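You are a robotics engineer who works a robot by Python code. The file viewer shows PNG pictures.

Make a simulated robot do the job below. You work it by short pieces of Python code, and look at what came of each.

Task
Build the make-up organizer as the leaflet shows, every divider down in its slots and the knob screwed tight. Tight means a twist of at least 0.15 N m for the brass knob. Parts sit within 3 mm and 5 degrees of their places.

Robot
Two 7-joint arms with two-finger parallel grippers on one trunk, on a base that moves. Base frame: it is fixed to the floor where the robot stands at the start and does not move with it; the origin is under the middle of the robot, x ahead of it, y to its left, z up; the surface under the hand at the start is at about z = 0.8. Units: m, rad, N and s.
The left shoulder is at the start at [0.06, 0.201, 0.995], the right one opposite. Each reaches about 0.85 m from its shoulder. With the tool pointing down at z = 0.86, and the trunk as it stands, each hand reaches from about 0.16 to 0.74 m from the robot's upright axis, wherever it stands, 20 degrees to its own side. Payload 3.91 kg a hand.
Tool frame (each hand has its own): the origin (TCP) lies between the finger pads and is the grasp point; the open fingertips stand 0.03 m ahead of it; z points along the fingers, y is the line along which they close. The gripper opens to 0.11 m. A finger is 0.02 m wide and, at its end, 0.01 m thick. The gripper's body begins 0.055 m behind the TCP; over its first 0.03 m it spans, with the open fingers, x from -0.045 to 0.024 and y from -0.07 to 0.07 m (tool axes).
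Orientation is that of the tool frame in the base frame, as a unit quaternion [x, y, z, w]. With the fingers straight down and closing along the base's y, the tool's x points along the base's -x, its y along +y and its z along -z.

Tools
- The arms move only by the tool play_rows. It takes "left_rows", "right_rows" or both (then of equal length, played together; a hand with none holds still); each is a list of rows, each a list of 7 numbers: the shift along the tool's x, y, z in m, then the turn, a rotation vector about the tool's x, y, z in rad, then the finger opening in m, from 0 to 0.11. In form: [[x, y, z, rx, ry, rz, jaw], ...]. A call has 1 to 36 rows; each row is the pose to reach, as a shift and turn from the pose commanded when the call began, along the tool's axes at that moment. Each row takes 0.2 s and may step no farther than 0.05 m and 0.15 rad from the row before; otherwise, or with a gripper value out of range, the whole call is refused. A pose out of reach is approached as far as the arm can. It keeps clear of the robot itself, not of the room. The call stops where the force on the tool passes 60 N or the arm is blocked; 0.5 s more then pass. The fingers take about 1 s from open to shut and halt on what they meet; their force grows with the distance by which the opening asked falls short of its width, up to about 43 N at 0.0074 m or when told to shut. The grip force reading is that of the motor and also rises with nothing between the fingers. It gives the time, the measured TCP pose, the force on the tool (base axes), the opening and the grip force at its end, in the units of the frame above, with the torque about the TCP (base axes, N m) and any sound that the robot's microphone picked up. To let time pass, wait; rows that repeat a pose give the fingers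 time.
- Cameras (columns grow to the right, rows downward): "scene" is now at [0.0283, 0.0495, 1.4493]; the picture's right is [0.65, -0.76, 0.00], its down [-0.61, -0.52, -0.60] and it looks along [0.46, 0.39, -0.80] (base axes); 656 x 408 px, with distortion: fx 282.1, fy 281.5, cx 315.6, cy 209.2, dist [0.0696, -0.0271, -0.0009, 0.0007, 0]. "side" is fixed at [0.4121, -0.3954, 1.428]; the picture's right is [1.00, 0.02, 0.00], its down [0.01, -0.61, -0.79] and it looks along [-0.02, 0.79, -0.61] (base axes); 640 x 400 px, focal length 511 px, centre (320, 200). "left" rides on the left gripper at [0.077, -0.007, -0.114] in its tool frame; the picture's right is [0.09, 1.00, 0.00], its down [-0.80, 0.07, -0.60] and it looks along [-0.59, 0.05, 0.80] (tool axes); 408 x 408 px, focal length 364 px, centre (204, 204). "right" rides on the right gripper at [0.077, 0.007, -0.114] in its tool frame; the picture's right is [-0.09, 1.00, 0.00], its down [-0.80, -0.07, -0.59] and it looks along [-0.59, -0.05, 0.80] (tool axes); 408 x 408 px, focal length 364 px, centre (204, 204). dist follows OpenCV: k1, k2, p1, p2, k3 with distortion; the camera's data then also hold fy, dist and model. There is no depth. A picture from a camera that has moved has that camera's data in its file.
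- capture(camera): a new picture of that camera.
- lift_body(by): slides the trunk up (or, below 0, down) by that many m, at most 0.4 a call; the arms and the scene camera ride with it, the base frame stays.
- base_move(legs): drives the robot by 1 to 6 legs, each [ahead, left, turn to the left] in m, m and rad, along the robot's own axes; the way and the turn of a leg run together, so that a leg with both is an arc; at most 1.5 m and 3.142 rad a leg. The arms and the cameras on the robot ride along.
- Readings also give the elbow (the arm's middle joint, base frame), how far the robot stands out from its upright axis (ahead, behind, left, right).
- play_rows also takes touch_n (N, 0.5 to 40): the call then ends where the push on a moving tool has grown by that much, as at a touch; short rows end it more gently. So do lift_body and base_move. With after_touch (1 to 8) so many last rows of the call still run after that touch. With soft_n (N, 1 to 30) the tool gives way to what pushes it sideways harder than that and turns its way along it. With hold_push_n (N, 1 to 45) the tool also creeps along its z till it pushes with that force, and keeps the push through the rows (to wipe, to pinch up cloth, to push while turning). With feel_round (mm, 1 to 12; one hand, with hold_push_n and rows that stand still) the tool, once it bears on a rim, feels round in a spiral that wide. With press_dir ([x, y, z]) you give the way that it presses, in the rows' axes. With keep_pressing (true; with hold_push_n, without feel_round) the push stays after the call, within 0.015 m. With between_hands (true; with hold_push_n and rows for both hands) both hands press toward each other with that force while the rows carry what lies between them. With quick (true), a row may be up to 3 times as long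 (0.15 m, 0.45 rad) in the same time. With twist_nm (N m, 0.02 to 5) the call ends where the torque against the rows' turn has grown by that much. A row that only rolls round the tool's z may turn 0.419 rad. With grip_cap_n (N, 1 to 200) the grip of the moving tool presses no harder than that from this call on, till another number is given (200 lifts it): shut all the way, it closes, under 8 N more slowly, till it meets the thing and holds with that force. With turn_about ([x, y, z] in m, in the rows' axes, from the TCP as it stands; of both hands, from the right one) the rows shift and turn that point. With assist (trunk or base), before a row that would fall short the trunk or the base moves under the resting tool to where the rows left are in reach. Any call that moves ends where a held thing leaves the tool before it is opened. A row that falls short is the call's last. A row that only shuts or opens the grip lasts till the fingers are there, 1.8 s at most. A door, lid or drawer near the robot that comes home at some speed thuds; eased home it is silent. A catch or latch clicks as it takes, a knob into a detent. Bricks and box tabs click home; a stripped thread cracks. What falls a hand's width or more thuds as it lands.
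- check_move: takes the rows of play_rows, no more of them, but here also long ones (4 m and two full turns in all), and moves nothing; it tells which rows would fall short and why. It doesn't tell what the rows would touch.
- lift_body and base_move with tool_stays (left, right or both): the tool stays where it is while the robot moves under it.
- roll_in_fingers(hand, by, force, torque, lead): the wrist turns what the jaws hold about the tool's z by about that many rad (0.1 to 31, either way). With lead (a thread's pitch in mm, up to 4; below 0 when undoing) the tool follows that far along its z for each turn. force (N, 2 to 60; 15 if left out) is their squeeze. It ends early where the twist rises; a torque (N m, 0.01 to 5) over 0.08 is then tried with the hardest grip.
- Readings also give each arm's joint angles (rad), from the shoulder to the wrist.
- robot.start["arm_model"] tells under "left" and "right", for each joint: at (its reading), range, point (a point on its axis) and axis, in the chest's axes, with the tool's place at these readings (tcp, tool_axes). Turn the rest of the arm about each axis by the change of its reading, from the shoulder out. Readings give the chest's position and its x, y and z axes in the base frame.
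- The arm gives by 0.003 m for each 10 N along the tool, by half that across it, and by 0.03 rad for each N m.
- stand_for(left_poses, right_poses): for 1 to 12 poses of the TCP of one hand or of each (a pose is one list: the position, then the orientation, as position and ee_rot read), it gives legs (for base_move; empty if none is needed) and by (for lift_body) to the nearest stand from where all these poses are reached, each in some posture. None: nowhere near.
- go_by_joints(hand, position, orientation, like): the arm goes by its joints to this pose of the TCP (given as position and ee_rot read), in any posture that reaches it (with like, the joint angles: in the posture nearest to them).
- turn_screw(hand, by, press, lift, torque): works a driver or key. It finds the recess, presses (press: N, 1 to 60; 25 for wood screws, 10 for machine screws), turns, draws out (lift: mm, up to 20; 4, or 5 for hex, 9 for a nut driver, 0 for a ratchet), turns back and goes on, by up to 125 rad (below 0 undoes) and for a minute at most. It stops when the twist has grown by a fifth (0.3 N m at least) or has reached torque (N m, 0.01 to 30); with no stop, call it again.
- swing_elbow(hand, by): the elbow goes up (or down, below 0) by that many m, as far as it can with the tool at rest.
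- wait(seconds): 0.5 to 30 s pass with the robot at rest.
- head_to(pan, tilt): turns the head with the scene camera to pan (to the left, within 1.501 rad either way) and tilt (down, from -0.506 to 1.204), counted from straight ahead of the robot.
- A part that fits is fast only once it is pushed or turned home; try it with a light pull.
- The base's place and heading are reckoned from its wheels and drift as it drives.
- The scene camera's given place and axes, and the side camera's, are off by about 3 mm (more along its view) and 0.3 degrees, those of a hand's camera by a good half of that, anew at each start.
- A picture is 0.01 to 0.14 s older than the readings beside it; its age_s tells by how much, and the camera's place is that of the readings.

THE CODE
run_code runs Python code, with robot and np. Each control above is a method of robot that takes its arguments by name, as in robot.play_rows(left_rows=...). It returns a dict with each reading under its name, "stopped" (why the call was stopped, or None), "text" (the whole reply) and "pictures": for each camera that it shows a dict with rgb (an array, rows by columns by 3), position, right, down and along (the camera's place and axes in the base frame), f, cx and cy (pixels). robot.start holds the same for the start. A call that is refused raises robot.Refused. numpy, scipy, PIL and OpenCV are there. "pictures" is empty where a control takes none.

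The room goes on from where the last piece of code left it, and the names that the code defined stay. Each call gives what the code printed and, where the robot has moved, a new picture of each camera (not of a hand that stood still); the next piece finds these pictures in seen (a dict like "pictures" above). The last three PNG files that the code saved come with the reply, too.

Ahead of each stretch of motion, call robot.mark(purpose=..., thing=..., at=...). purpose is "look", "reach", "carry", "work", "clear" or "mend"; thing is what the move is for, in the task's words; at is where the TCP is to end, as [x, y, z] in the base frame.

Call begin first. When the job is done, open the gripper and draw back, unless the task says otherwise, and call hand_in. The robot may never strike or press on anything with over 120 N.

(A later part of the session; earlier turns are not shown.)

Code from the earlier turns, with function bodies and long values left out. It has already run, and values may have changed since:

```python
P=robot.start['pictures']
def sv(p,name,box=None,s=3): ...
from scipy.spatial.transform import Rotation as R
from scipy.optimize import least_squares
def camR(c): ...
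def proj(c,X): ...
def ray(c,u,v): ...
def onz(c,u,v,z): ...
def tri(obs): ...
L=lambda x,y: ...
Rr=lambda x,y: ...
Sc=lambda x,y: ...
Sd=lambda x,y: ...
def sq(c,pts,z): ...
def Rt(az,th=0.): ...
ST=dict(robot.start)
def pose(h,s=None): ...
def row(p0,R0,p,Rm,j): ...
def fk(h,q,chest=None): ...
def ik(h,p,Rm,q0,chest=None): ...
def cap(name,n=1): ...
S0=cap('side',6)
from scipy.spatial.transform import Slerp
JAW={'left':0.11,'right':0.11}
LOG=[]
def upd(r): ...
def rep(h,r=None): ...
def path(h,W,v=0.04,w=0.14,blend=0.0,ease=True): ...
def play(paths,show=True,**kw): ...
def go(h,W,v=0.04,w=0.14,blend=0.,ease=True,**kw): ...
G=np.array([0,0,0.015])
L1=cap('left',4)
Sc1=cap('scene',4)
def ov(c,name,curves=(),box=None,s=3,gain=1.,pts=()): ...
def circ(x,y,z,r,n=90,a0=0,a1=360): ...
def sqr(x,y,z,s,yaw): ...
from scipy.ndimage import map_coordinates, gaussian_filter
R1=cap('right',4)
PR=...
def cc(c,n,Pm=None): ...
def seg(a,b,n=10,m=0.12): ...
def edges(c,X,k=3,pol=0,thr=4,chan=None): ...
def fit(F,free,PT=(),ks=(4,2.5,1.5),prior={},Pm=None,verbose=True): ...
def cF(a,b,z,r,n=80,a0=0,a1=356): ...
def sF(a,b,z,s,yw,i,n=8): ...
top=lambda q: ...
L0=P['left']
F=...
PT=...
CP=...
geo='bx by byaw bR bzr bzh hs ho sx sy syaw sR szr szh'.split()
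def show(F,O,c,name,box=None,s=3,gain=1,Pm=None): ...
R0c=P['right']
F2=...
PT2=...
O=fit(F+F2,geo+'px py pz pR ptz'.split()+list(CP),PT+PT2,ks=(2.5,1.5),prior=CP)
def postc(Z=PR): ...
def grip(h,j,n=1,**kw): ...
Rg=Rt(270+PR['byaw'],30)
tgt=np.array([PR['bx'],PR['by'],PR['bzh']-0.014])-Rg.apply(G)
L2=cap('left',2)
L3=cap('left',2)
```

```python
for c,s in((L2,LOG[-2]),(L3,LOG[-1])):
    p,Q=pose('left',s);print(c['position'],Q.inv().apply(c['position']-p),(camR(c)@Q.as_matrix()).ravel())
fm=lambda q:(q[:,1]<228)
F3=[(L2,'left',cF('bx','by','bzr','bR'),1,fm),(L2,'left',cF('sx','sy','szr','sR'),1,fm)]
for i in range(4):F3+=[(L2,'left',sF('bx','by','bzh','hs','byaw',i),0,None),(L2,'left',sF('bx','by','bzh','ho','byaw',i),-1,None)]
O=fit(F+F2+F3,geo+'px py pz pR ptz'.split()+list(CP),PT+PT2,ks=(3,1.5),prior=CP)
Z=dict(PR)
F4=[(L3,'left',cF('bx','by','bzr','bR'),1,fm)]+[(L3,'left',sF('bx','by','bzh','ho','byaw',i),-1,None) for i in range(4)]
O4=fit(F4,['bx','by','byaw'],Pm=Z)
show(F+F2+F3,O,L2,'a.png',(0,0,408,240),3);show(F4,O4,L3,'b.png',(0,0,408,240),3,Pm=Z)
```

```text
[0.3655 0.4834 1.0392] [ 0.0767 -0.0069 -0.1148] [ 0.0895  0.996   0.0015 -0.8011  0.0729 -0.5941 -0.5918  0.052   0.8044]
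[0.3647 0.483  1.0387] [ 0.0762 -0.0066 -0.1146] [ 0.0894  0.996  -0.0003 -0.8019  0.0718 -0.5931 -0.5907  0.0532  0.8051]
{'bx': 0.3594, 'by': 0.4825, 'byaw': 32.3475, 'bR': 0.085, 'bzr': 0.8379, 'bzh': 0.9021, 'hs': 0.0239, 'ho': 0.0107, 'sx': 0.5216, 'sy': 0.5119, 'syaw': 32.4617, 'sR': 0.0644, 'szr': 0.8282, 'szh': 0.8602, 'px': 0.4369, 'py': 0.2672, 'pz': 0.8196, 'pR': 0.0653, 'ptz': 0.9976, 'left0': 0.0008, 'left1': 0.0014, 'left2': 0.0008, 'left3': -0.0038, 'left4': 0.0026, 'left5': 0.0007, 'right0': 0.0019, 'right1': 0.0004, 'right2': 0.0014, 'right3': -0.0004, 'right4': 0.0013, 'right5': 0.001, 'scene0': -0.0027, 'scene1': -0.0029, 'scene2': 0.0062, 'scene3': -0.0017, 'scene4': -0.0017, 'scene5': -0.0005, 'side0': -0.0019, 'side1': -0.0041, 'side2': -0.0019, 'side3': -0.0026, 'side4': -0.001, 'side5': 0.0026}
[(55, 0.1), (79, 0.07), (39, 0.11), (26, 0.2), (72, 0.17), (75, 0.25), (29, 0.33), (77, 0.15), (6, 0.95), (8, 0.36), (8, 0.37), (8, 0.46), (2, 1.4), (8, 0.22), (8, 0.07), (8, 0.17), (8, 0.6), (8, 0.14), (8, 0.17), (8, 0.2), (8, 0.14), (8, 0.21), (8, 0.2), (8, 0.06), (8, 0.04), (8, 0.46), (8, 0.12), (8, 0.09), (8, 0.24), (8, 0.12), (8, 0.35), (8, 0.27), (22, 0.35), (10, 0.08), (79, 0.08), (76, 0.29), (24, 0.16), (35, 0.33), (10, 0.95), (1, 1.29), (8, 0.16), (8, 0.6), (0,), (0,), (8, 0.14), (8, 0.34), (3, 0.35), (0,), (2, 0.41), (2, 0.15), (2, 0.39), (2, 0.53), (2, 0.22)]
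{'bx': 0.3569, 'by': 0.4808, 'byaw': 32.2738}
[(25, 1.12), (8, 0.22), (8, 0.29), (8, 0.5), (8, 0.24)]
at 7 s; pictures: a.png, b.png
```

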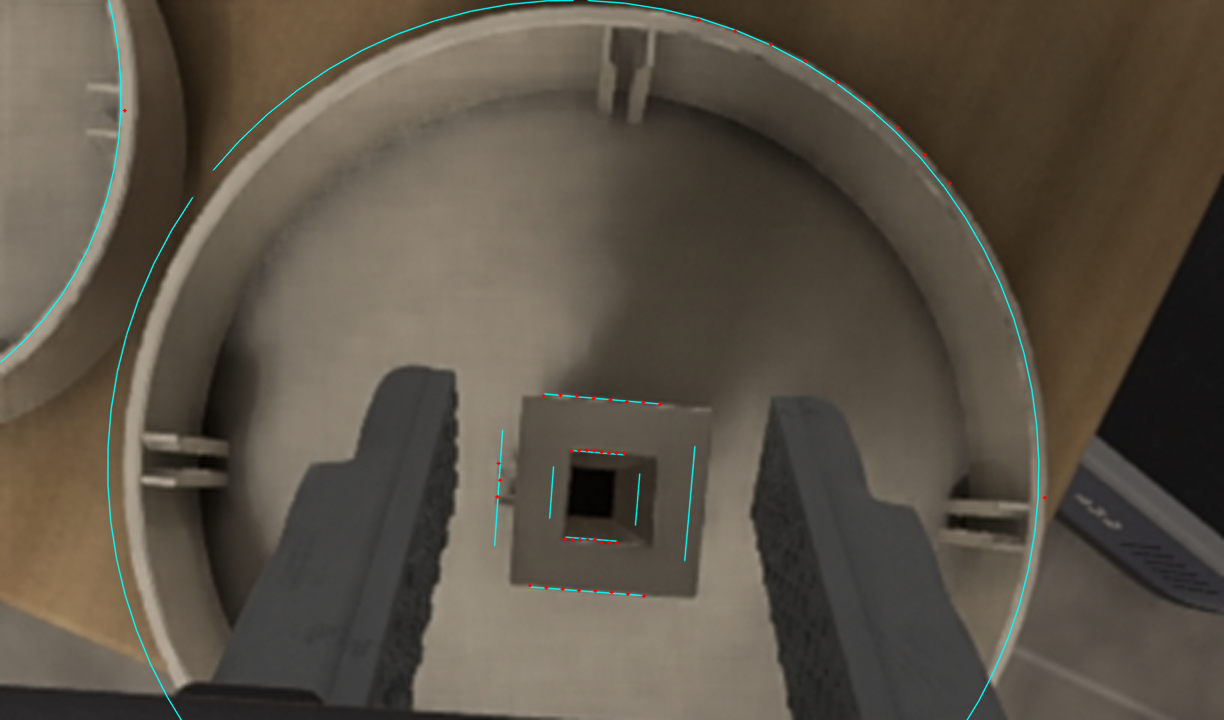

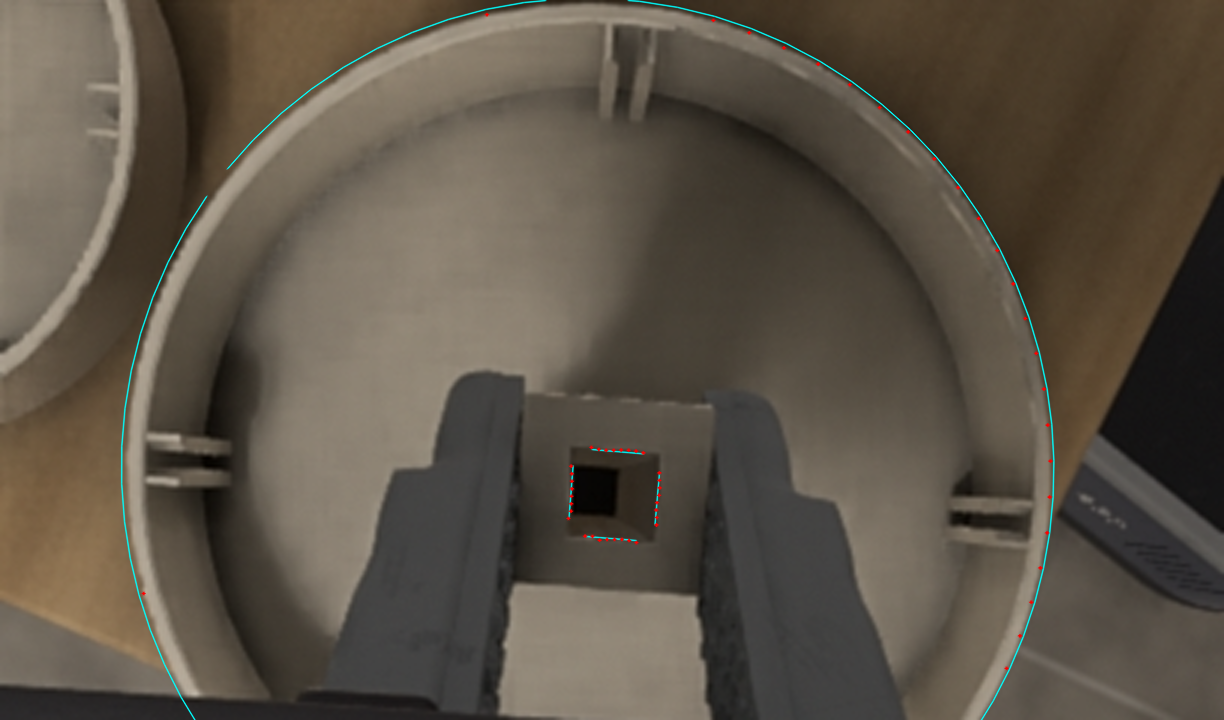

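```python
def cc(c,n,Pm=None):
    Pm=Pm or PR;d=np.array([Pm[n+str(i)] for i in range(6)]);M=camR(c)
    M2=R.from_rotvec(d[3:]).as_matrix().T@M;o=dict(c);pos=np.array(c['position'])+M.T@d[:3]
    if 'id' in c and c['id']+'_0' in Pm:
        e=np.array([Pm[c['id']+'_%d'%i] for i in range(6)]);pos=pos+e[:3];M2=M2@R.from_rotvec(e[3:]).as_matrix().T
    o['position']=pos;o['right'],o['down'],o['along']=M2;return o
VP={}
def reg(c,i):
    c['id']=i
    for k in range(6):PR[i+'_%d'%k]=0.;VP[i+'_%d'%k]=(0,0.001 if k<3 else 0.003)
    return [i+'_%d'%k for k in range(6)]
for c,i in((L0,'L0'),(L1,'L1'),(L2,'L2')):reg(c,i)
PR['L2_0']=0.0017;PR['L2_1']=0.001;PR['L2_2']=0.002
O=fit(F3,['L2_%d'%k for k in range(6)],prior=VP,ks=(4,2))
O=fit(F+F2+F3,geo+'px py pz pR ptz'.split()+list(CP)+list(VP),PT+PT2,ks=(2,1.5),prior={**CP,**VP})
show(F+F2+F3,O,L2,'a.png',(0,0,408,240),3)
for s in [robot.start]+LOG:
    for h in('left','right'):
        a,b,_=fk(h,s[h+'_joint angles'],np.array(s['chest position']));print(h,s[h+'_position'],a,s['chest position'])
for k in range(3):
    r=robot.capture(camera='left');print(r.get('left_position'),r.get('left_ee_rot'),r['pictures']['left']['position'],r['pictures']['left']['along'],r.get('left_wrist_force'))
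```

```text
{'L2_0': 0.0015, 'L2_1': 0.0012, 'L2_2': 0.0013, 'L2_3': -0.0002, 'L2_4': -0.0022, 'L2_5': -0.0009}
[(48, 0.17), (14, 0.12), (8, 0.23), (8, 0.38), (8, 0.17), (8, 0.47), (8, 0.28), (8, 0.43), (7, 0.3), (8, 0.09)]
{'bx': 0.3593, 'by': 0.4822, 'byaw': 32.366, 'bR': 0.0855, 'bzr': 0.8356, 'bzh': 0.9004, 'hs': 0.0242, 'ho': 0.0109, 'sx': 0.5222, 'sy': 0.512, 'syaw': 32.4434, 'sR': 0.0648, 'szr': 0.8263, 'szh': 0.8586, 'px': 0.437, 'py': 0.2658, 'pz': 0.8183, 'pR': 0.0655, 'ptz': 0.9968, 'left0': -0.0, 'left1': 0.0012, 'left2': 0.0003, 'left3': -0.0024, 'left4': 0.0022, 'left5': -0.0005, 'right0': 0.0006, 'right1': 0.0002, 'right2': 0.0016, 'right3': -0.0004, 'right4': 0.0001, 'right5': 0.0005, 'scene0': -0.0022, 'scene1': -0.0012, 'scene2': 0.0038, 'scene3': -0.0015, 'scene4': -0.0014, 'scene5': -0.002, 'side0': -0.0028, 'side1': -0.003, 'side2': -0.0049, 'side3': -0.0033, 'side4': -0.0001, 'side5': 0.0021, 'L0_0': 0.0, 'L0_1': -0.0002, 'L0_2': 0.0009, 'L0_3': 0.002, 'L0_4': 0.0001, 'L0_5': 0.0007, 'L1_0': -0.0008, 'L1_1': -0.0007, 'L1_2': -0.001, 'L1_3': 0.001, 'L1_4': 0.0019, 'L1_5': 0.0012, 'L2_0': 0.0006, 'L2_1': 0.0005, 'L2_2': 0.0001, 'L2_3': 0.0008, 'L2_4': -0.0005, 'L2_5': -0.0002}
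[(55, 0.09), (79, 0.09), (39, 0.1), (26, 0.18), (72, 0.11), (75, 0.23), (29, 0.3), (77, 0.13), (7, 0.94), (8, 0.46), (8, 0.1), (8, 0.21), (3, 1.61), (8, 0.34), (8, 0.11), (8, 0.2), (8, 0.83), (8, 0.15), (8, 0.09), (8, 0.2), (8, 0.12), (8, 0.22), (8, 0.19), (8, 0.1), (8, 0.09), (8, 0.45), (8, 0.18), (8, 0.18), (8, 0.23), (8, 0.17), (8, 0.25), (8, 0.3), (23, 0.5), (10, 0.09), (79, 0.09), (76, 0.29), (24, 0.17), (35, 0.3), (48, 0.12), (14, 0.1), (8, 0.1), (8, 0.25), (8, 0.27), (8, 0.24), (8, 0.11), (8, 0.28), (6, 0.2), (8, 0.13), (2, 0.37), (2, 0.22), (2, 0.39), (2, 0.59), (2, 0.16)]
left [0.3374, 0.454, 1.1161] [0.3358 0.4533 1.1166] [0.0012, 0.002, 0.9946]
right [0.3712, 0.0639, 1.1024] [0.3702 0.0635 1.1031] [0.0012, 0.002, 0.9946]
left [0.355, 0.487, 0.9595] [0.3544 0.4852 0.9592] [0.0013, 0.0022, 0.9946]
right [0.3711, 0.0642, 1.1021] [0.3703 0.0637 1.1031] [0.0013, 0.0022, 0.9946]
left [0.3546, 0.4869, 0.9014] [0.354  0.4876 0.9023] [0.0014, 0.0023, 0.9946]
right [0.3711, 0.0642, 1.1022] [0.3704 0.0638 1.1031] [0.0014, 0.0023, 0.9946]
left [0.3545, 0.4868, 0.9014] [0.3541 0.4866 0.9019] [0.0013, 0.0023, 0.9946]
right [0.3711, 0.0643, 1.1021] [0.3703 0.0638 1.1031] [0.0013, 0.0023, 0.9946]
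None None [0.3647 0.483  1.0387] [-0.1032  0.0637 -0.9926] None
None None [0.3647 0.483  1.0387] [-0.1032  0.0637 -0.9926] None
None None [0.3647 0.483  1.0387] [-0.1032  0.0637 -0.9926] None
at 7 s; pictures: a.png
```

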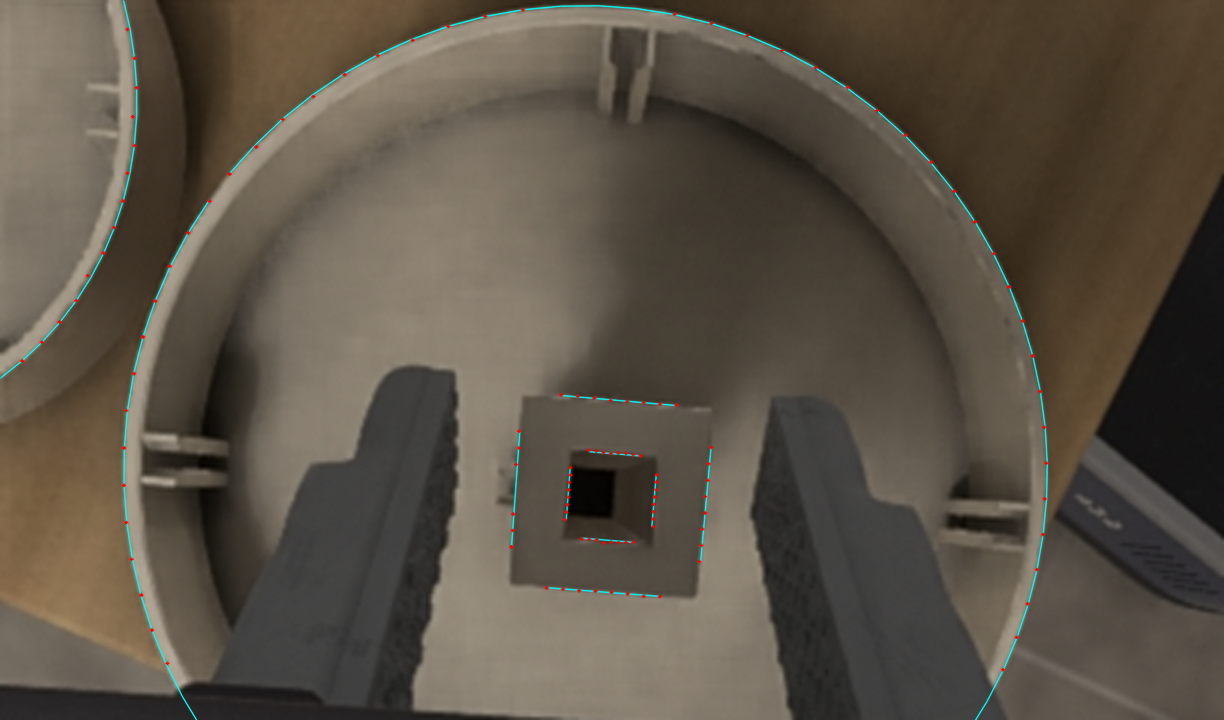

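```python
def meas(h,s=None):
    s=s or ST
    return np.array(s[h+'_position'],float),R.from_quat(s[h+'_ee_rot'])
EST={h:meas(h) for h in('left','right')}
EST['left']=(EST['left'][0]+[0.0006,0.0006,0],EST['left'][1])
def pose(h,s=None): return meas(h,s) if s is not None else EST[h]
def play(paths,show=True,kp=0.25,**kw):
    n=max(len(p) for p in paths.values())
    paths={h:p+[p[-1]]*(n-len(p)) for h,p in paths.items()}
    for i in range(0,n,36):
        a={}
        for h,p in paths.items():
            p0,R0=pose(h);a[h+'_rows']=[row(p0,R0,*x) for x in p[i:i+36]]
        r=upd(robot.play_rows(**a,**kw))
        for h,p in paths.items():
            JAW[h]=a[h+'_rows'][-1][6];pp,Qp,_=p[i:i+36][-1];pm,Qm=meas(h)
            if r['stopped'] or np.linalg.norm(pm-pp)>0.005 or 'hold_push_n' in kw: EST[h]=(pm,Qm)
            else: EST[h]=(pp+kp*(pm-pp),Qp*R.from_rotvec((Qp.inv()*Qm).as_rotvec()*min(2*kp,0.5)))
            if show: rep(h,r);print('   read-aim mm',((pm-pp)*1000).round(1))
        if r['stopped']:break
    return r
MOUNT={}
for h,s in(('left',1),('right',-1)):
    al=np.array([-0.5922,0.0525*s,0.8041]);ri=np.array([0.0882*s,0.9961,0]);MOUNT[h]=(np.array([0.077,-0.007*s,-0.1144]),camR(dict(right=ri,down=np.cross(al,ri),along=al)))
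def hcap(h,n=2):
    c=cap(h,n);p,Q=pose(h);c['raw']={k:c[k] for k in('position','right','down','along')}
    c['position']=p+Q.apply(MOUNT[h][0]);c['right'],c['down'],c['along']=Q.apply(MOUNT[h][1]);c['tool']=(p.copy(),Q);c['open']=ST[h+'_opening'];return c
def body(Z): return np.array([Z['tx'],Z['ty'],Z['tz']]),R.from_rotvec([Z['trx'],Z['try'],0])*R.from_euler('z',Z['tyaw'],degrees=True)
def bF(X):
    def f(Z):
        p,Q=body(Z);return p+Q.apply(X)
    return f
TR={'big':dict(R=PR['bR'],dz=PR['bzr']-PR['bzh'],H=0.1005),'small':dict(R=PR['sR'],dz=PR['szr']-PR['szh'],H=0.059)}
def trayF(c,n,k,mask=None,hole=True,hub=()):
    T=TR[k];F=[(c,n,bF(circ(0,0,T['dz'],T['R'],100,0,356)),1,mask)]
    for i in range(4):
        if hole:F.append((c,n,bF(seg(*sqr(0,0,0,PR['ho'],0)[i:i+2],10,0.2)),-1,mask))
        if i in hub:F.append((c,n,bF(seg(*sqr(0,0,0,PR['hs'],0)[i:i+2],12,0.15)),0,mask))
    return F
B6=['tx','ty','tz','trx','try','tyaw']
def newZ(p,yaw,rx=0.,ry=0.):
    Z=dict(PR);Z.update(zip(B6,[p[0],p[1],p[2],rx,ry,yaw]));return Z
L3=hcap('left');Z=newZ([PR['bx'],PR['by'],PR['bzh']],PR['byaw']);Ft=trayF(L3,'left','big',fm)
O4=fit(Ft,B6,Pm=Z,ks=(6,3,1.5),prior={'trx':(0,0.003),'try':(0,0.003)})
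p,Q=pose('left');pb,Qb=body(Z);inT=(Q.inv().apply(pb-p),Q.inv()*Qb);print('in tool',inT[0],inT[1].as_matrix())
def toolfor(pb,yaw,inT):
    Qb=R.from_euler('z',yaw,degrees=True);Q=Qb*inT[1].inv();return np.array(pb)-Q.apply(inT[0]),Q
post=np.array([0.437,0.2662])
pt,Qt=toolfor([*post,0.997+0.1005+0.008],9,inT)
pe,_=toolfor([*post,0.819+0.1005],9,inT)
print(pt,pe)
robot.mark(purpose='carry',thing='large tray',at=list(pe))
w2=p+(pt-p)*0.35;w2[2]=pt[2]+0.012
w3=p+(pt-p)*0.85;w3[2]=pt[2]+0.008
r=go('left',[(p+[0,0,0.08],Q,0),(w2,Slerp([0,1],R.concatenate([Q,Qt]))(0.6),0),(w3,Qt,0),(pt,Qt,0)],v=0.03,blend=2.5)
L4=hcap('left',4);S4=cap('side',3);Sc4=cap('scene',3)
ov(L4,'a.png',[],(165,125,245,205),12,1.5)
```

```text
{'tx': 0.3591, 'ty': 0.4812, 'tz': 0.9, 'trx': 0.0007, 'try': 0.0009, 'tyaw': 33.4719}
[(59, 0.14), (10, 0.65), (10, 0.14), (10, 0.22), (10, 0.15)]
in tool [ 0.0057 -0.0001  0.0049] [[-0.014  -0.8655  0.5007]
 [-0.9999  0.0156 -0.001 ]
 [-0.0069 -0.5007 -0.8656]]
[0.4359 0.2735 1.1069] [0.4359 0.2735 0.9209]
left t 10.7 p [0.4363 0.2754 1.1062] az 278.02 tilt 30.23 roll 0.15 F [0.1, -0.4, -2.4] T [0.0, -0.03, 0.01] open 0.0238 34.6 stop None []
   read-aim mm [ 0.4  1.9 -0.7]
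at 11 s; pictures: scene, left, side, a.png
```

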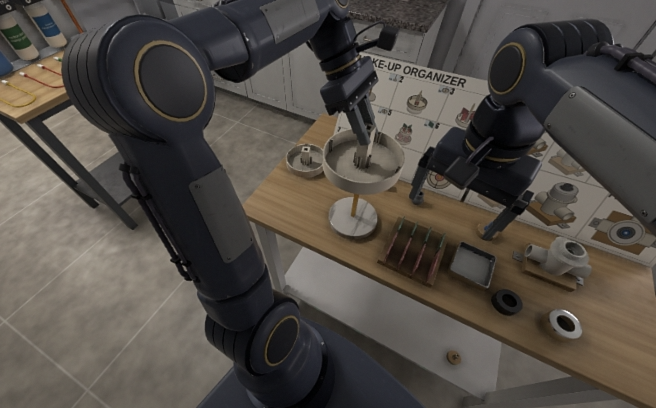

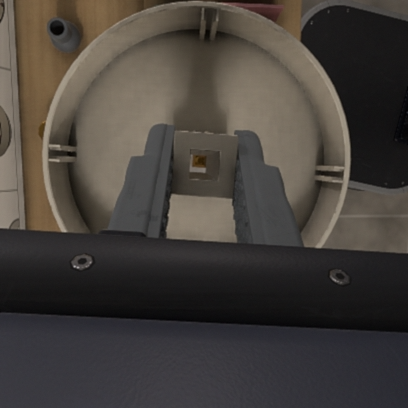

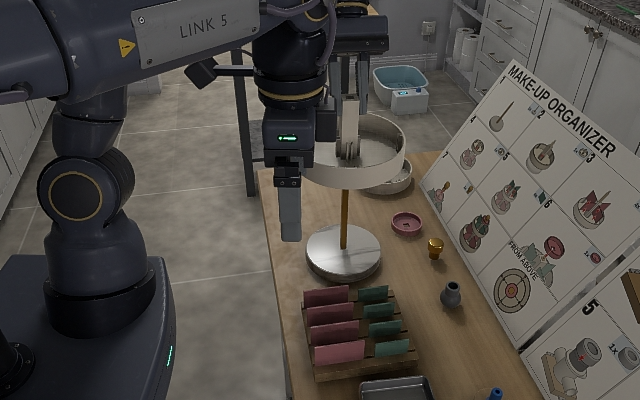

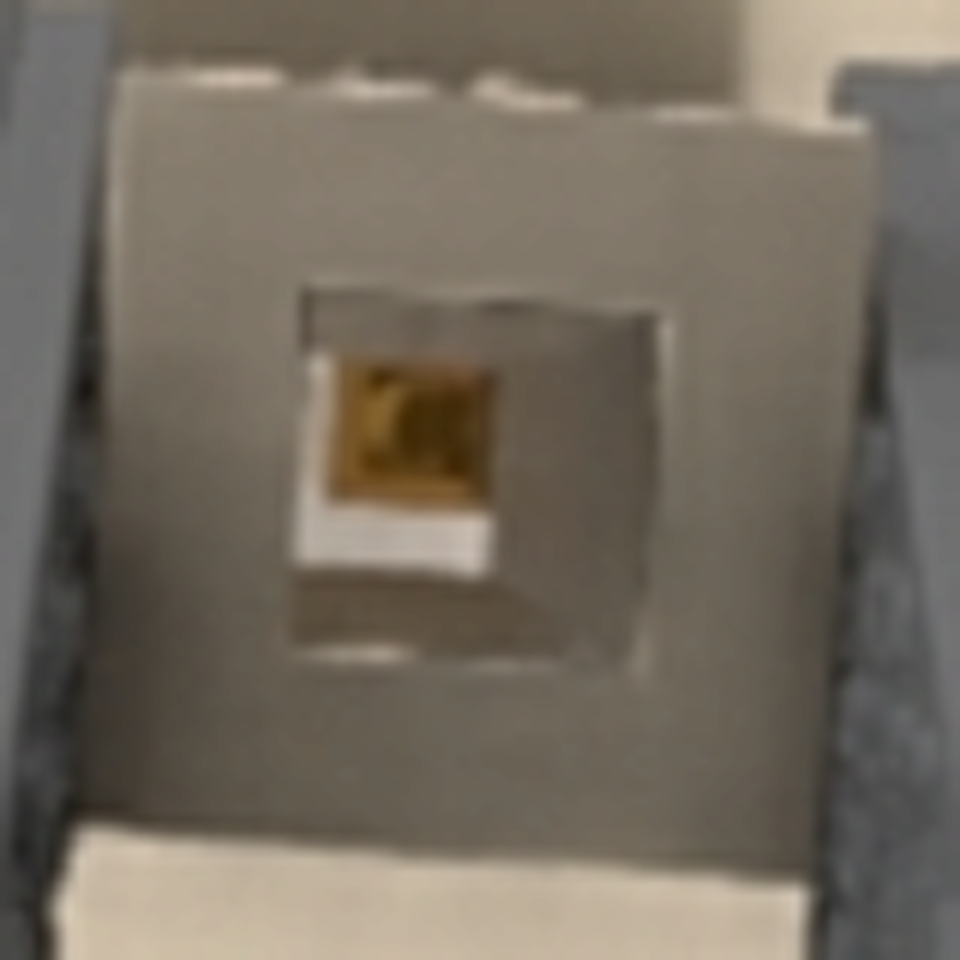

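```python
p,Q=pose('left');pb=p+Q.apply(inT[0]);Z=newZ(pb,9);Ft=trayF(L4,'left','big',fm,hole=False)
hb=lambda x,y:(165+x/12,125+y/12)
h_=PR['ho']/2
PTt=[(L4,'left',bF(np.array([sx*h_,sy*h_,0])),hb(*uv),3) for (sx,sy),uv in(((1,-1),(303,286)),((-1,-1),(664,311)),((-1,1),(637,668)),((1,1),(286,645)))]
O4=fit(Ft,B6,PTt,Pm=Z,ks=(3,1.5))
pb,Qb=body(Z);print(Q.inv().apply(pb-p))
c=cc(L4,'left');zb=pb[2]-0.1005
hc=np.array([onz(c,*hb(*uv),zb) for uv in((497,368),(490,574),(296,563))]);print(hc, pb+Qb.apply([0,0,-0.1005]))
st=onz(c,*hb(416,420),0.997);print('stud',st)
pc=np.array([onz(c,*hb(*uv),0.98) for uv in((335,360),(326,499),(490,510))]);print(pc)
Zp=dict(PR);Zp.update(px=st[0],py=st[1])
ov(c,'a.png',[pb+Qb.apply(sqr(0,0,z,PR['ho'],0)) for z in(0,-0.1005)]+postc(Zp)[1:3],(185,145,225,185),24,1.5)
print(c['position'])
```

```text
{'tx': 0.4372, 'ty': 0.2665, 'tz': 1.1056, 'trx': -0.0002, 'try': 0.0022, 'tyaw': 8.3866}
[(57, 0.09), (2, 1.86), (2, 0.13), (2, 1.36), (2, 2.5)]
[ 0.006  -0.0001  0.0048]
[[0.4324 0.2603 1.0051]
 [0.4304 0.2713 1.0051]
 [0.4408 0.273  1.0051]] [0.437  0.2665 1.0051]
stud [0.4358 0.2639 0.997 ]
[[0.4408 0.2612 0.98  ]
 [0.4395 0.2695 0.98  ]
 [0.4297 0.268  0.98  ]]
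[0.4441 0.2671 1.2441]
at 11 s; pictures: a.png
```

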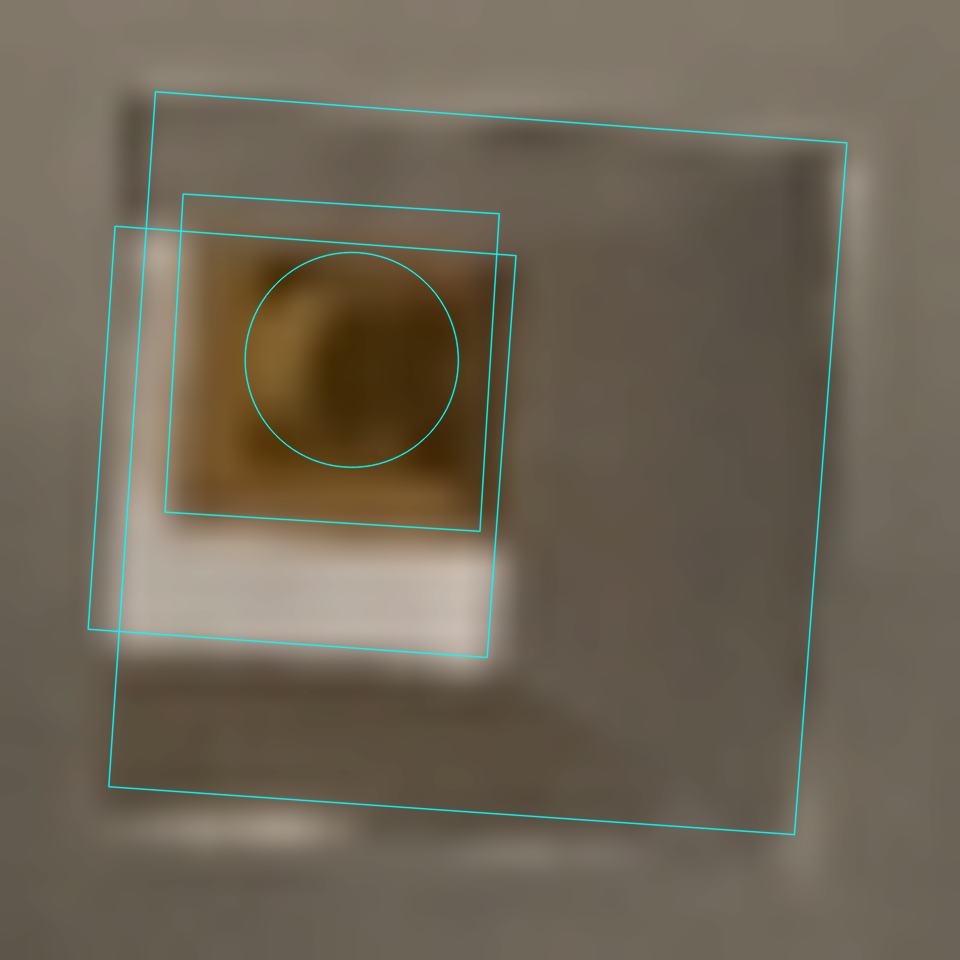

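```python
p,Q=pose('left');d=np.array([-0.0012,-0.0024,0])
r=go('left',[(p+d+[0,0,-0.005],None,0),(p+d+[0,0,-0.05],None,0)],v=0.005,ease=False,touch_n=5)
L5=hcap('left',3);ov(L5,'a.png',[],(185,145,225,185),20,2)
```

```text
left t 13.2 p [0.4351 0.2718 1.0566] az 278.14 tilt 29.91 roll -0.01 F [-0.9, 2.0, -1.8] T [0.21, 0.06, -0.02] open 0.0238 33.9 stop None []
   read-aim mm [ 0.3  0.2 -0.1]
at 13 s; pictures: scene, left, side, a.png
```

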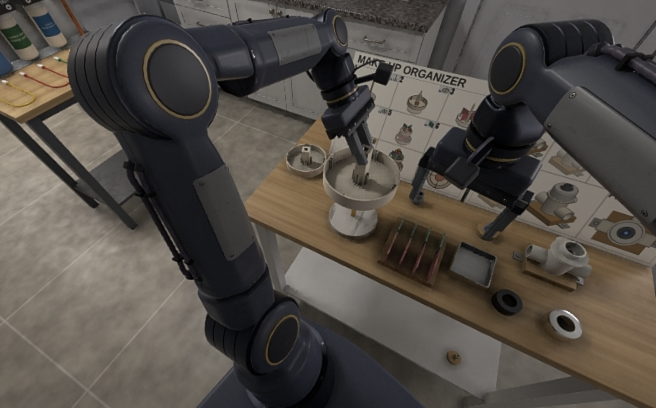

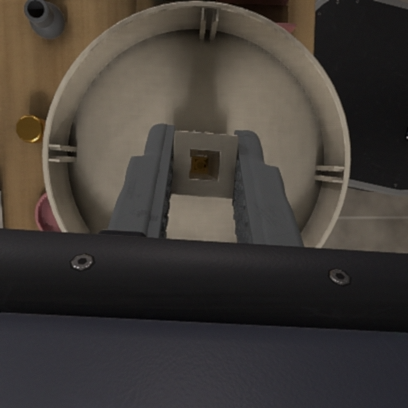

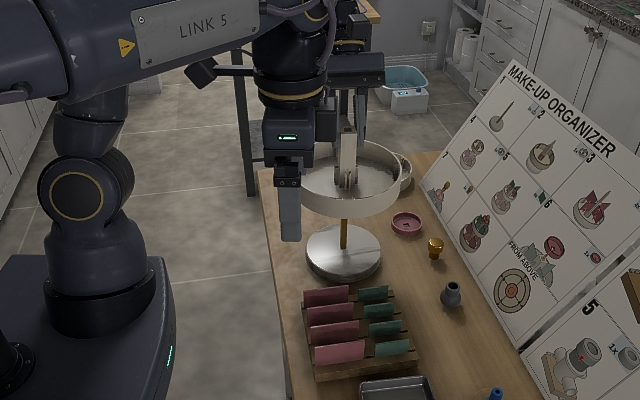

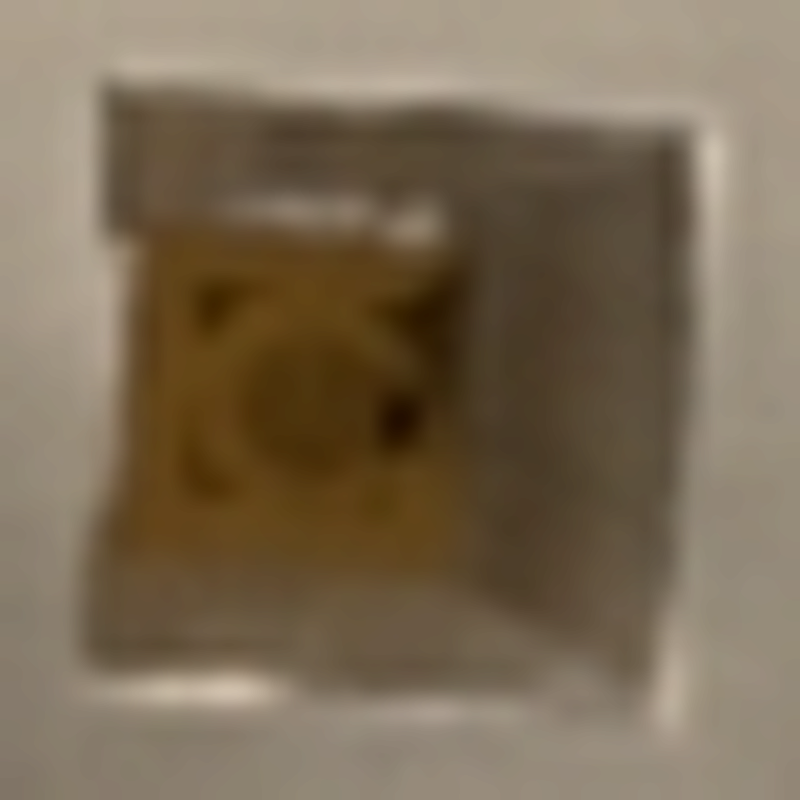

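```python
p,Q=pose('left');d=np.array([-0.0001,0.0007,0])
r=go('left',[(p+d+[0,0,-0.008],None,0),([*(p+d)[:2],0.916],None,0)],v=0.005,ease=False,touch_n=6)
L6=hcap('left',3);ov(L6,'a.png',[],(145,115,255,205),9,1.5)
```

```text
left t 19.6 p [0.4341 0.2722 0.9215] az 277.96 tilt 29.98 roll 0.03 F [-0.5, -1.1, 1.0] T [0.1, -0.03, 0.01] open 0.0238 34.9 stop stopped in row 29 (left hand): the force on the tool changed by as much as was asked; the commanded pose now lies on the row's line, as far along as the tool got []
   read-aim mm [-0.7 -0.2  5.5]
at 20 s; pictures: scene, left, side, a.png
```

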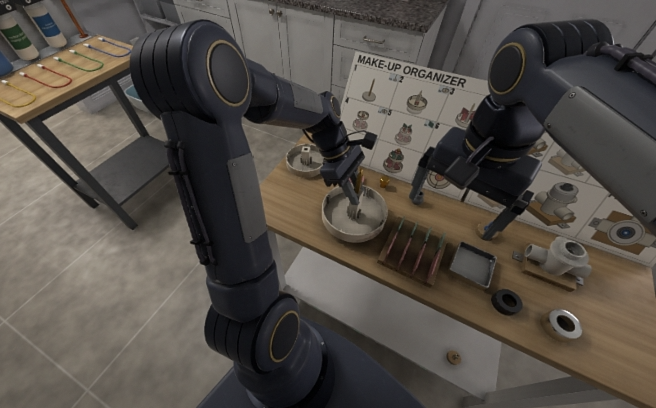

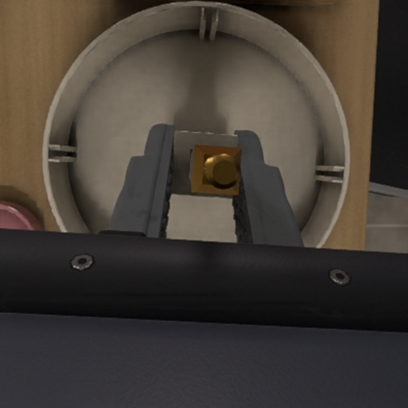

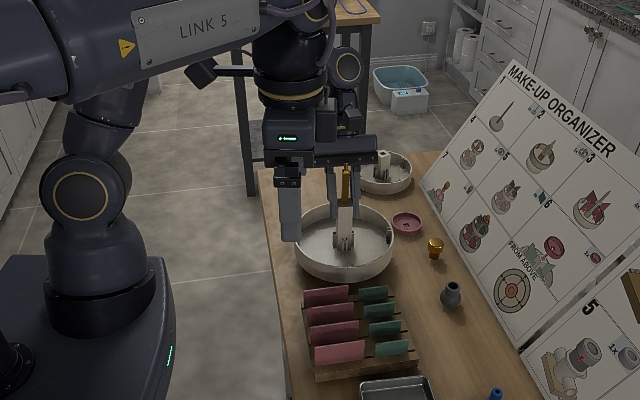

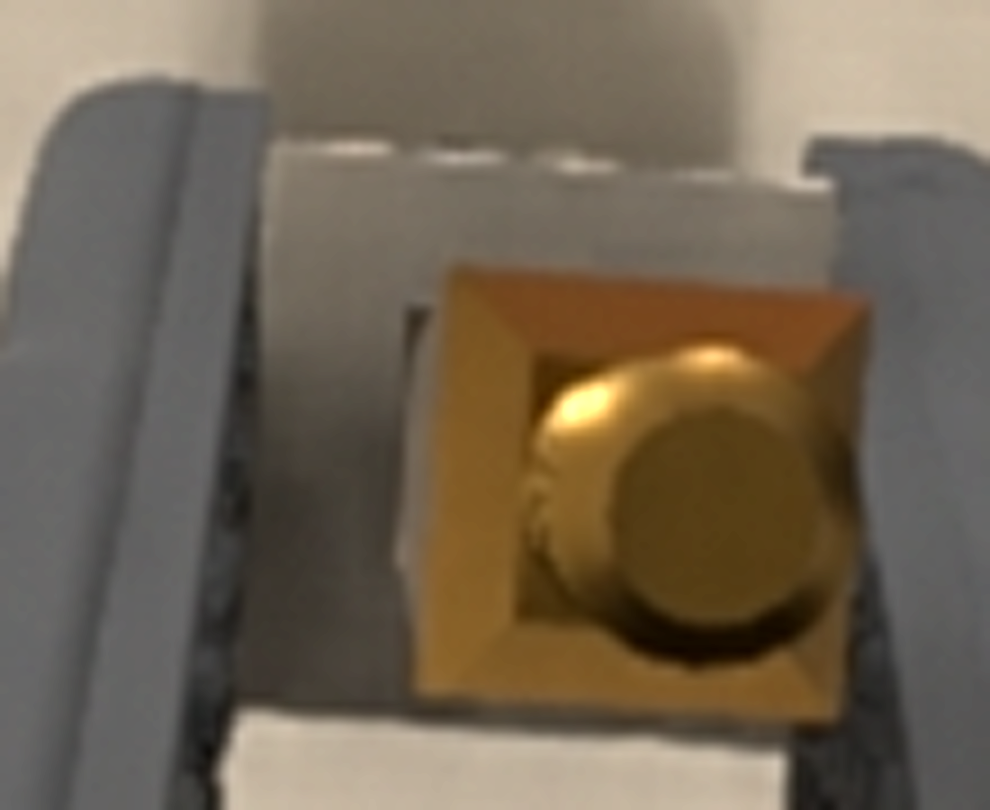

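```python
p,Q=pose('left');Z=newZ(p+Q.apply(inT[0]),9);Ft=trayF(L6,'left','big',fm,hole=False)+trayF(cap('side',3),'side','big',lambda q:q[:,0]>304,hole=False)
fit(Ft[:1],['tx','ty','tz'],Pm=Z);fit(Ft[1:],['tx','ty'],Pm=dict(Z))
print(sq(cc(L6,'left'),np.array([(450,265),(872,296),(838,724),(415,688)])/9+[145,115],0.98))
Sd2=lambda x,y:(cc(S0,'side'),240+x/4,130+y/4);Rr2=lambda x,y:(cc(R0c,'right'),130+x/4,y/4)
cor=dict(p1=[(255,644,580,137),(434,620,622,416)],p2=[(268,714,431,181),(453,689,490,451)],p3=[(283,789,295,225),(475,762,363,487)],p4=[(300,869,158,266),(498,842,241,518)],
 g1=[(472,637,625,456),(593,623,650,606)],g2=[(493,704,501,489),(618,689,532,635)],g3=[(516,777,379,521),(645,761,417,663)],g4=[(541,853,260,552),(675,837,305,690)])
PL={}
for k,v in cor.items():
    a,b=[tri([Sd2(*e[:2]),Rr2(*e[2:])])[0] for e in v];PL[k]=(a+b)/2;print(k,PL[k],np.linalg.norm(b-a).round(4),np.degrees(np.arctan2(*(b-a)[1::-1])).round(1))
u=lambda a:np.array([np.cos(np.radians(a)),np.sin(np.radians(a)),0])
C0=np.array([0.436,0.265,0]);q=np.array(ST['right_joint angles'])
for p,a in((PL['p1']+[0,0,0.012],190),(C0+0.06*u(189)+[0,0,0.885],189),(C0+0.06*u(99)+[0,0,0.95],99),(C0+0.06*u(99)+[0,0,0.885],99),(PL['p3']+[0,0,0.012],190),(C0+0.06*u(279)+[0,0,0.885],279),(PL['p4']+[0,0,0.012],370),(C0+0.06*u(9)+[0,0,0.885],369),(PL['g4']+[0,0,0.012],370),(C0+0.037*u(9)+[0,0,1.03],369),(C0+0.037*u(279)+[0,0,1.03],279),(C0+0.037*u(189)+[0,0,1.03],189),(C0+0.037*u(99)+[0,0,1.06],99)):
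    q,e=ik('right',p,Rt(a),q);print(a,q.round(2),round(e,3))
```

```text
{'tx': 0.4351, 'ty': 0.2649, 'tz': 0.9201}
[(59, 0.11)]
{'tx': 0.4359, 'ty': 0.265}
[(73, 0.16)]
(array([0.4355, 0.2654, 0.98  ]), array([0.0101, 0.0103, 0.0103, 0.0101]), array([-171.6389,   98.4743,    7.289 ,  -82.5585]))
p1 [0.4076 0.1343 0.8568] 0.0684 10.5
p2 [0.4139 0.1004 0.857 ] 0.0685 11.0
p3 [0.4207 0.0675 0.8563] 0.0683 10.2
p4 [0.4274 0.0342 0.8557] 0.0683 10.7
g1 [0.4804 0.1489 0.844 ] 0.0483 11.6
g2 [0.4869 0.1154 0.8441] 0.048 10.9
g3 [0.4935 0.0818 0.8438] 0.0479 10.6
g4 [0.5    0.0483 0.8442] 0.0481 10.5
190 [-0.82  0.97 -0.06  1.44 -0.24  0.99  0.76] 0.0
189 [-0.98  1.19 -0.02  1.05 -0.19  1.2   0.9 ] 0.0
99 [-0.98  1.6  -0.03  0.03 -0.16  1.78  2.38] 0.399
99 [-0.97  1.62 -0.04  0.19 -0.16  1.62  2.39] 0.0
190 [-0.42  0.89  0.36  1.59 -0.64  1.04  0.93] 0.0
279 [-0.56  1.25  0.59  1.02 -0.8   1.36 -0.54] 0.0
370 [-0.02  1.02  0.87  1.64 -1.05  1.28 -2.01] 0.0
369 [-0.82  1.67  0.84  0.03 -1.08  1.71 -2.45] 0.05
370 [-0.06  1.17  0.85  1.34 -1.09  1.36 -2.18] 0.0
369 [-0.89  1.46  0.85  0.03 -1.07  1.88 -2.43] 0.807
279 [-0.72  1.23  0.73  0.58 -0.84  1.77 -0.64] 0.0
189 [-0.84  1.21  0.54  0.61 -0.66  1.72  0.99] 0.0
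99 [-0.99  1.43  0.47  0.03 -0.67  1.9   2.36] 1.147
at 20 s; pictures: none, as the robot has not moved
```

```python
print(LOG[-1].get('left joints allow a turn about the tool\'s z of'),ST['left_joint angles'])
q=np.array(ST['left_joint angles'])
seq=((C0+[0,0.04,1.06],279),(PL['p1']+[0,0,0.2],190),(PL['p1']+[0,0,0.012],190),(C0+0.06*u(279)+[0,0,0.885],279),(C0+0.06*u(189)+[0,0,0.885],189),(C0+0.06*u(99)+[0,0,0.885],99),(PL['p4']+[0,0,0.012],10),(C0+0.06*u(9)+[0,0,0.95],9),(C0+0.06*u(9)+[0,0,0.885],9),(PL['g4']+[0,0,0.012],10),(C0+0.037*u(9)+[0,0,1.03],9),(C0+0.037*u(9)+[0,0,0.975],9))
for p,a in seq:
    q,e=ik('left',p,Rt(a),q);print(a,q.round(2),round(e,3),fk('left',q)[2][3])
p0,R0=pose('left')
print(robot.check_move(left_rows=[row(p0,R0,p,Rt(a),0.02) for p,a in seq])['text'])
```

```text
[5.411, -1.92] [0.258, 0.34, -0.096, 1.775, 0.253, 1.031, 1.218]
279 [-0.05  0.2  -0.07  1.51 -0.34  1.44  1.75] 0.0 [0.127  0.3125 1.3071]
190 [-0.21  0.26  0.26  1.64 -0.38  1.42  0.73] 0.0 [0.1455 0.2973 1.3076]
190 [-0.13  0.51  0.16  1.96 -0.56  0.85  0.86] 0.0 [0.2249 0.2827 1.2787]
279 [-0.23  0.48 -0.2   1.83 -0.34  0.88  2.  ] 0.0 [0.2133 0.2709 1.2881]
189 [ 0.05  0.28 -0.    2.06 -0.48  0.84  0.43] 0.0 [0.153  0.3181 1.2983]
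99 [ 0.42  0.38  0.25  1.83 -0.54  0.95 -1.28] 0.0 [0.1753 0.3575 1.2719]
10 [-0.07  0.77  0.55  1.77 -0.8   1.05 -1.91] 0.0 [0.2951 0.2703 1.2281]
9 [ 0.42  0.51  0.56  1.53 -0.65  1.27 -2.67] 0.0 [0.2121 0.367  1.2477]
9 [ 0.44  0.6   0.52  1.61 -0.72  1.11 -2.62] 0.0 [0.2339 0.3746 1.2279]
10 [-0.06  0.88  0.47  1.52 -0.78  1.1  -2.09] 0.0 [0.3209 0.2618 1.2015]
9 [ 0.32  0.36  0.49  1.47 -0.52  1.43 -2.74] 0.0 [0.1729 0.3457 1.2792]
9 [ 0.35  0.4   0.47  1.58 -0.55  1.28 -2.71] 0.0 [0.1852 0.3516 1.2709]
left hand would fall short: row 2, 3, 4, 7, 8, 10, 11 (row 2: the arm would meet the other arm; short by 0.02 m and 0.175 rad; another posture of the arm reaches the last pose; with assist the robot looks for a place from which the rows are in reach)
at 20 s; pictures: scene, side
```

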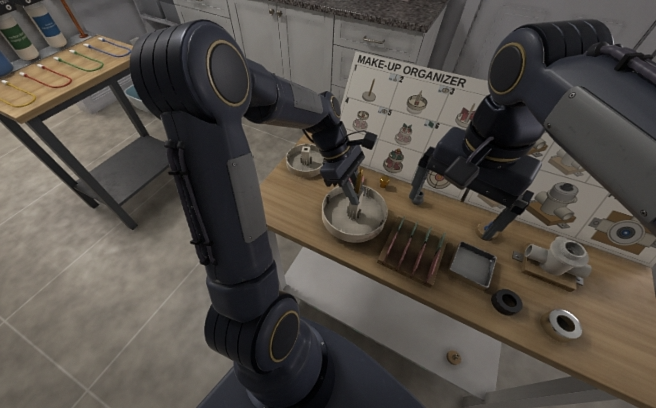

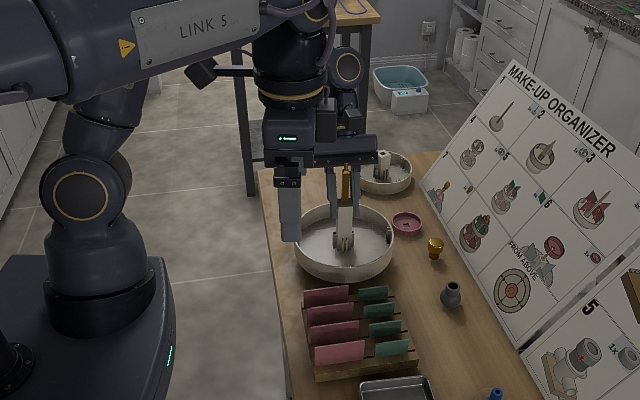

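```python
p,Q=pose('left');pr,Qr=pose('right')
robot.mark(purpose='clear',thing='large tray',at=list(p+[0,0.01,0.14]))
grip('left',0.045)
pl=path('left',[(p+[0,0.01,0.14],None,0.045)],v=0.022)
prr=path('right',[((0.34,-0.20,1.10),None,None)],v=0.04)
r=play({'left':pl,'right':prr})
assert not r['stopped']
RA=190.6
g=PL['p1']+0.013*u(RA)+[0,0,0.012]
robot.mark(purpose='reach',thing='pink divider',at=list(g))
r=go('left',[((g[0]+0.005,g[1]+0.01,1.05),Rt(RA+15,5),0.03),(g+[0,0,0.045],Rt(RA),0.022)],v=0.035,blend=2.5)
L7=hcap('left',3);S7=cap('side',3);ov(L7,'a.png',[],(60,0,350,240),4,1.3)
```

```text
left t 20.6 p [0.4342 0.2718 0.9216] az 278.05 tilt 30.00 roll 0.06 F [0.2, 0.4, -0.3] T [0.01, 0.0, -0.01] open 0.0449 0.0 stop None []
left t 23.3 p [0.4349 0.2802 1.0615] az 277.96 tilt 29.98 roll 0.03 F [0.3, -0.6, 0.3] T [0.0, 0.03, 0.03] open 0.0449 0.0 stop None []
   read-aim mm [ 0.8 -2.   0. ]
right t 23.3 p [ 0.3387 -0.2002  1.1008] az 180.00 tilt 0.23 roll -0.11 F [0.4, -0.6, -0.1] T [0.02, 0.01, -0.02] open 0.11 0.0 stop None []
   read-aim mm [-1.3 -0.2  0.8]
left t 27.0 p [0.3942 0.1274 0.9135] az 190.55 tilt 0.12 roll -0.10 F [-0.2, -0.2, -0.7] T [-0.01, 0.04, 0.02] open 0.0237 0.0 stop None []
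   read-aim mm [-0.6 -4.6 -0.3]
at 27 s; pictures: scene, right, left, side, a.png
```

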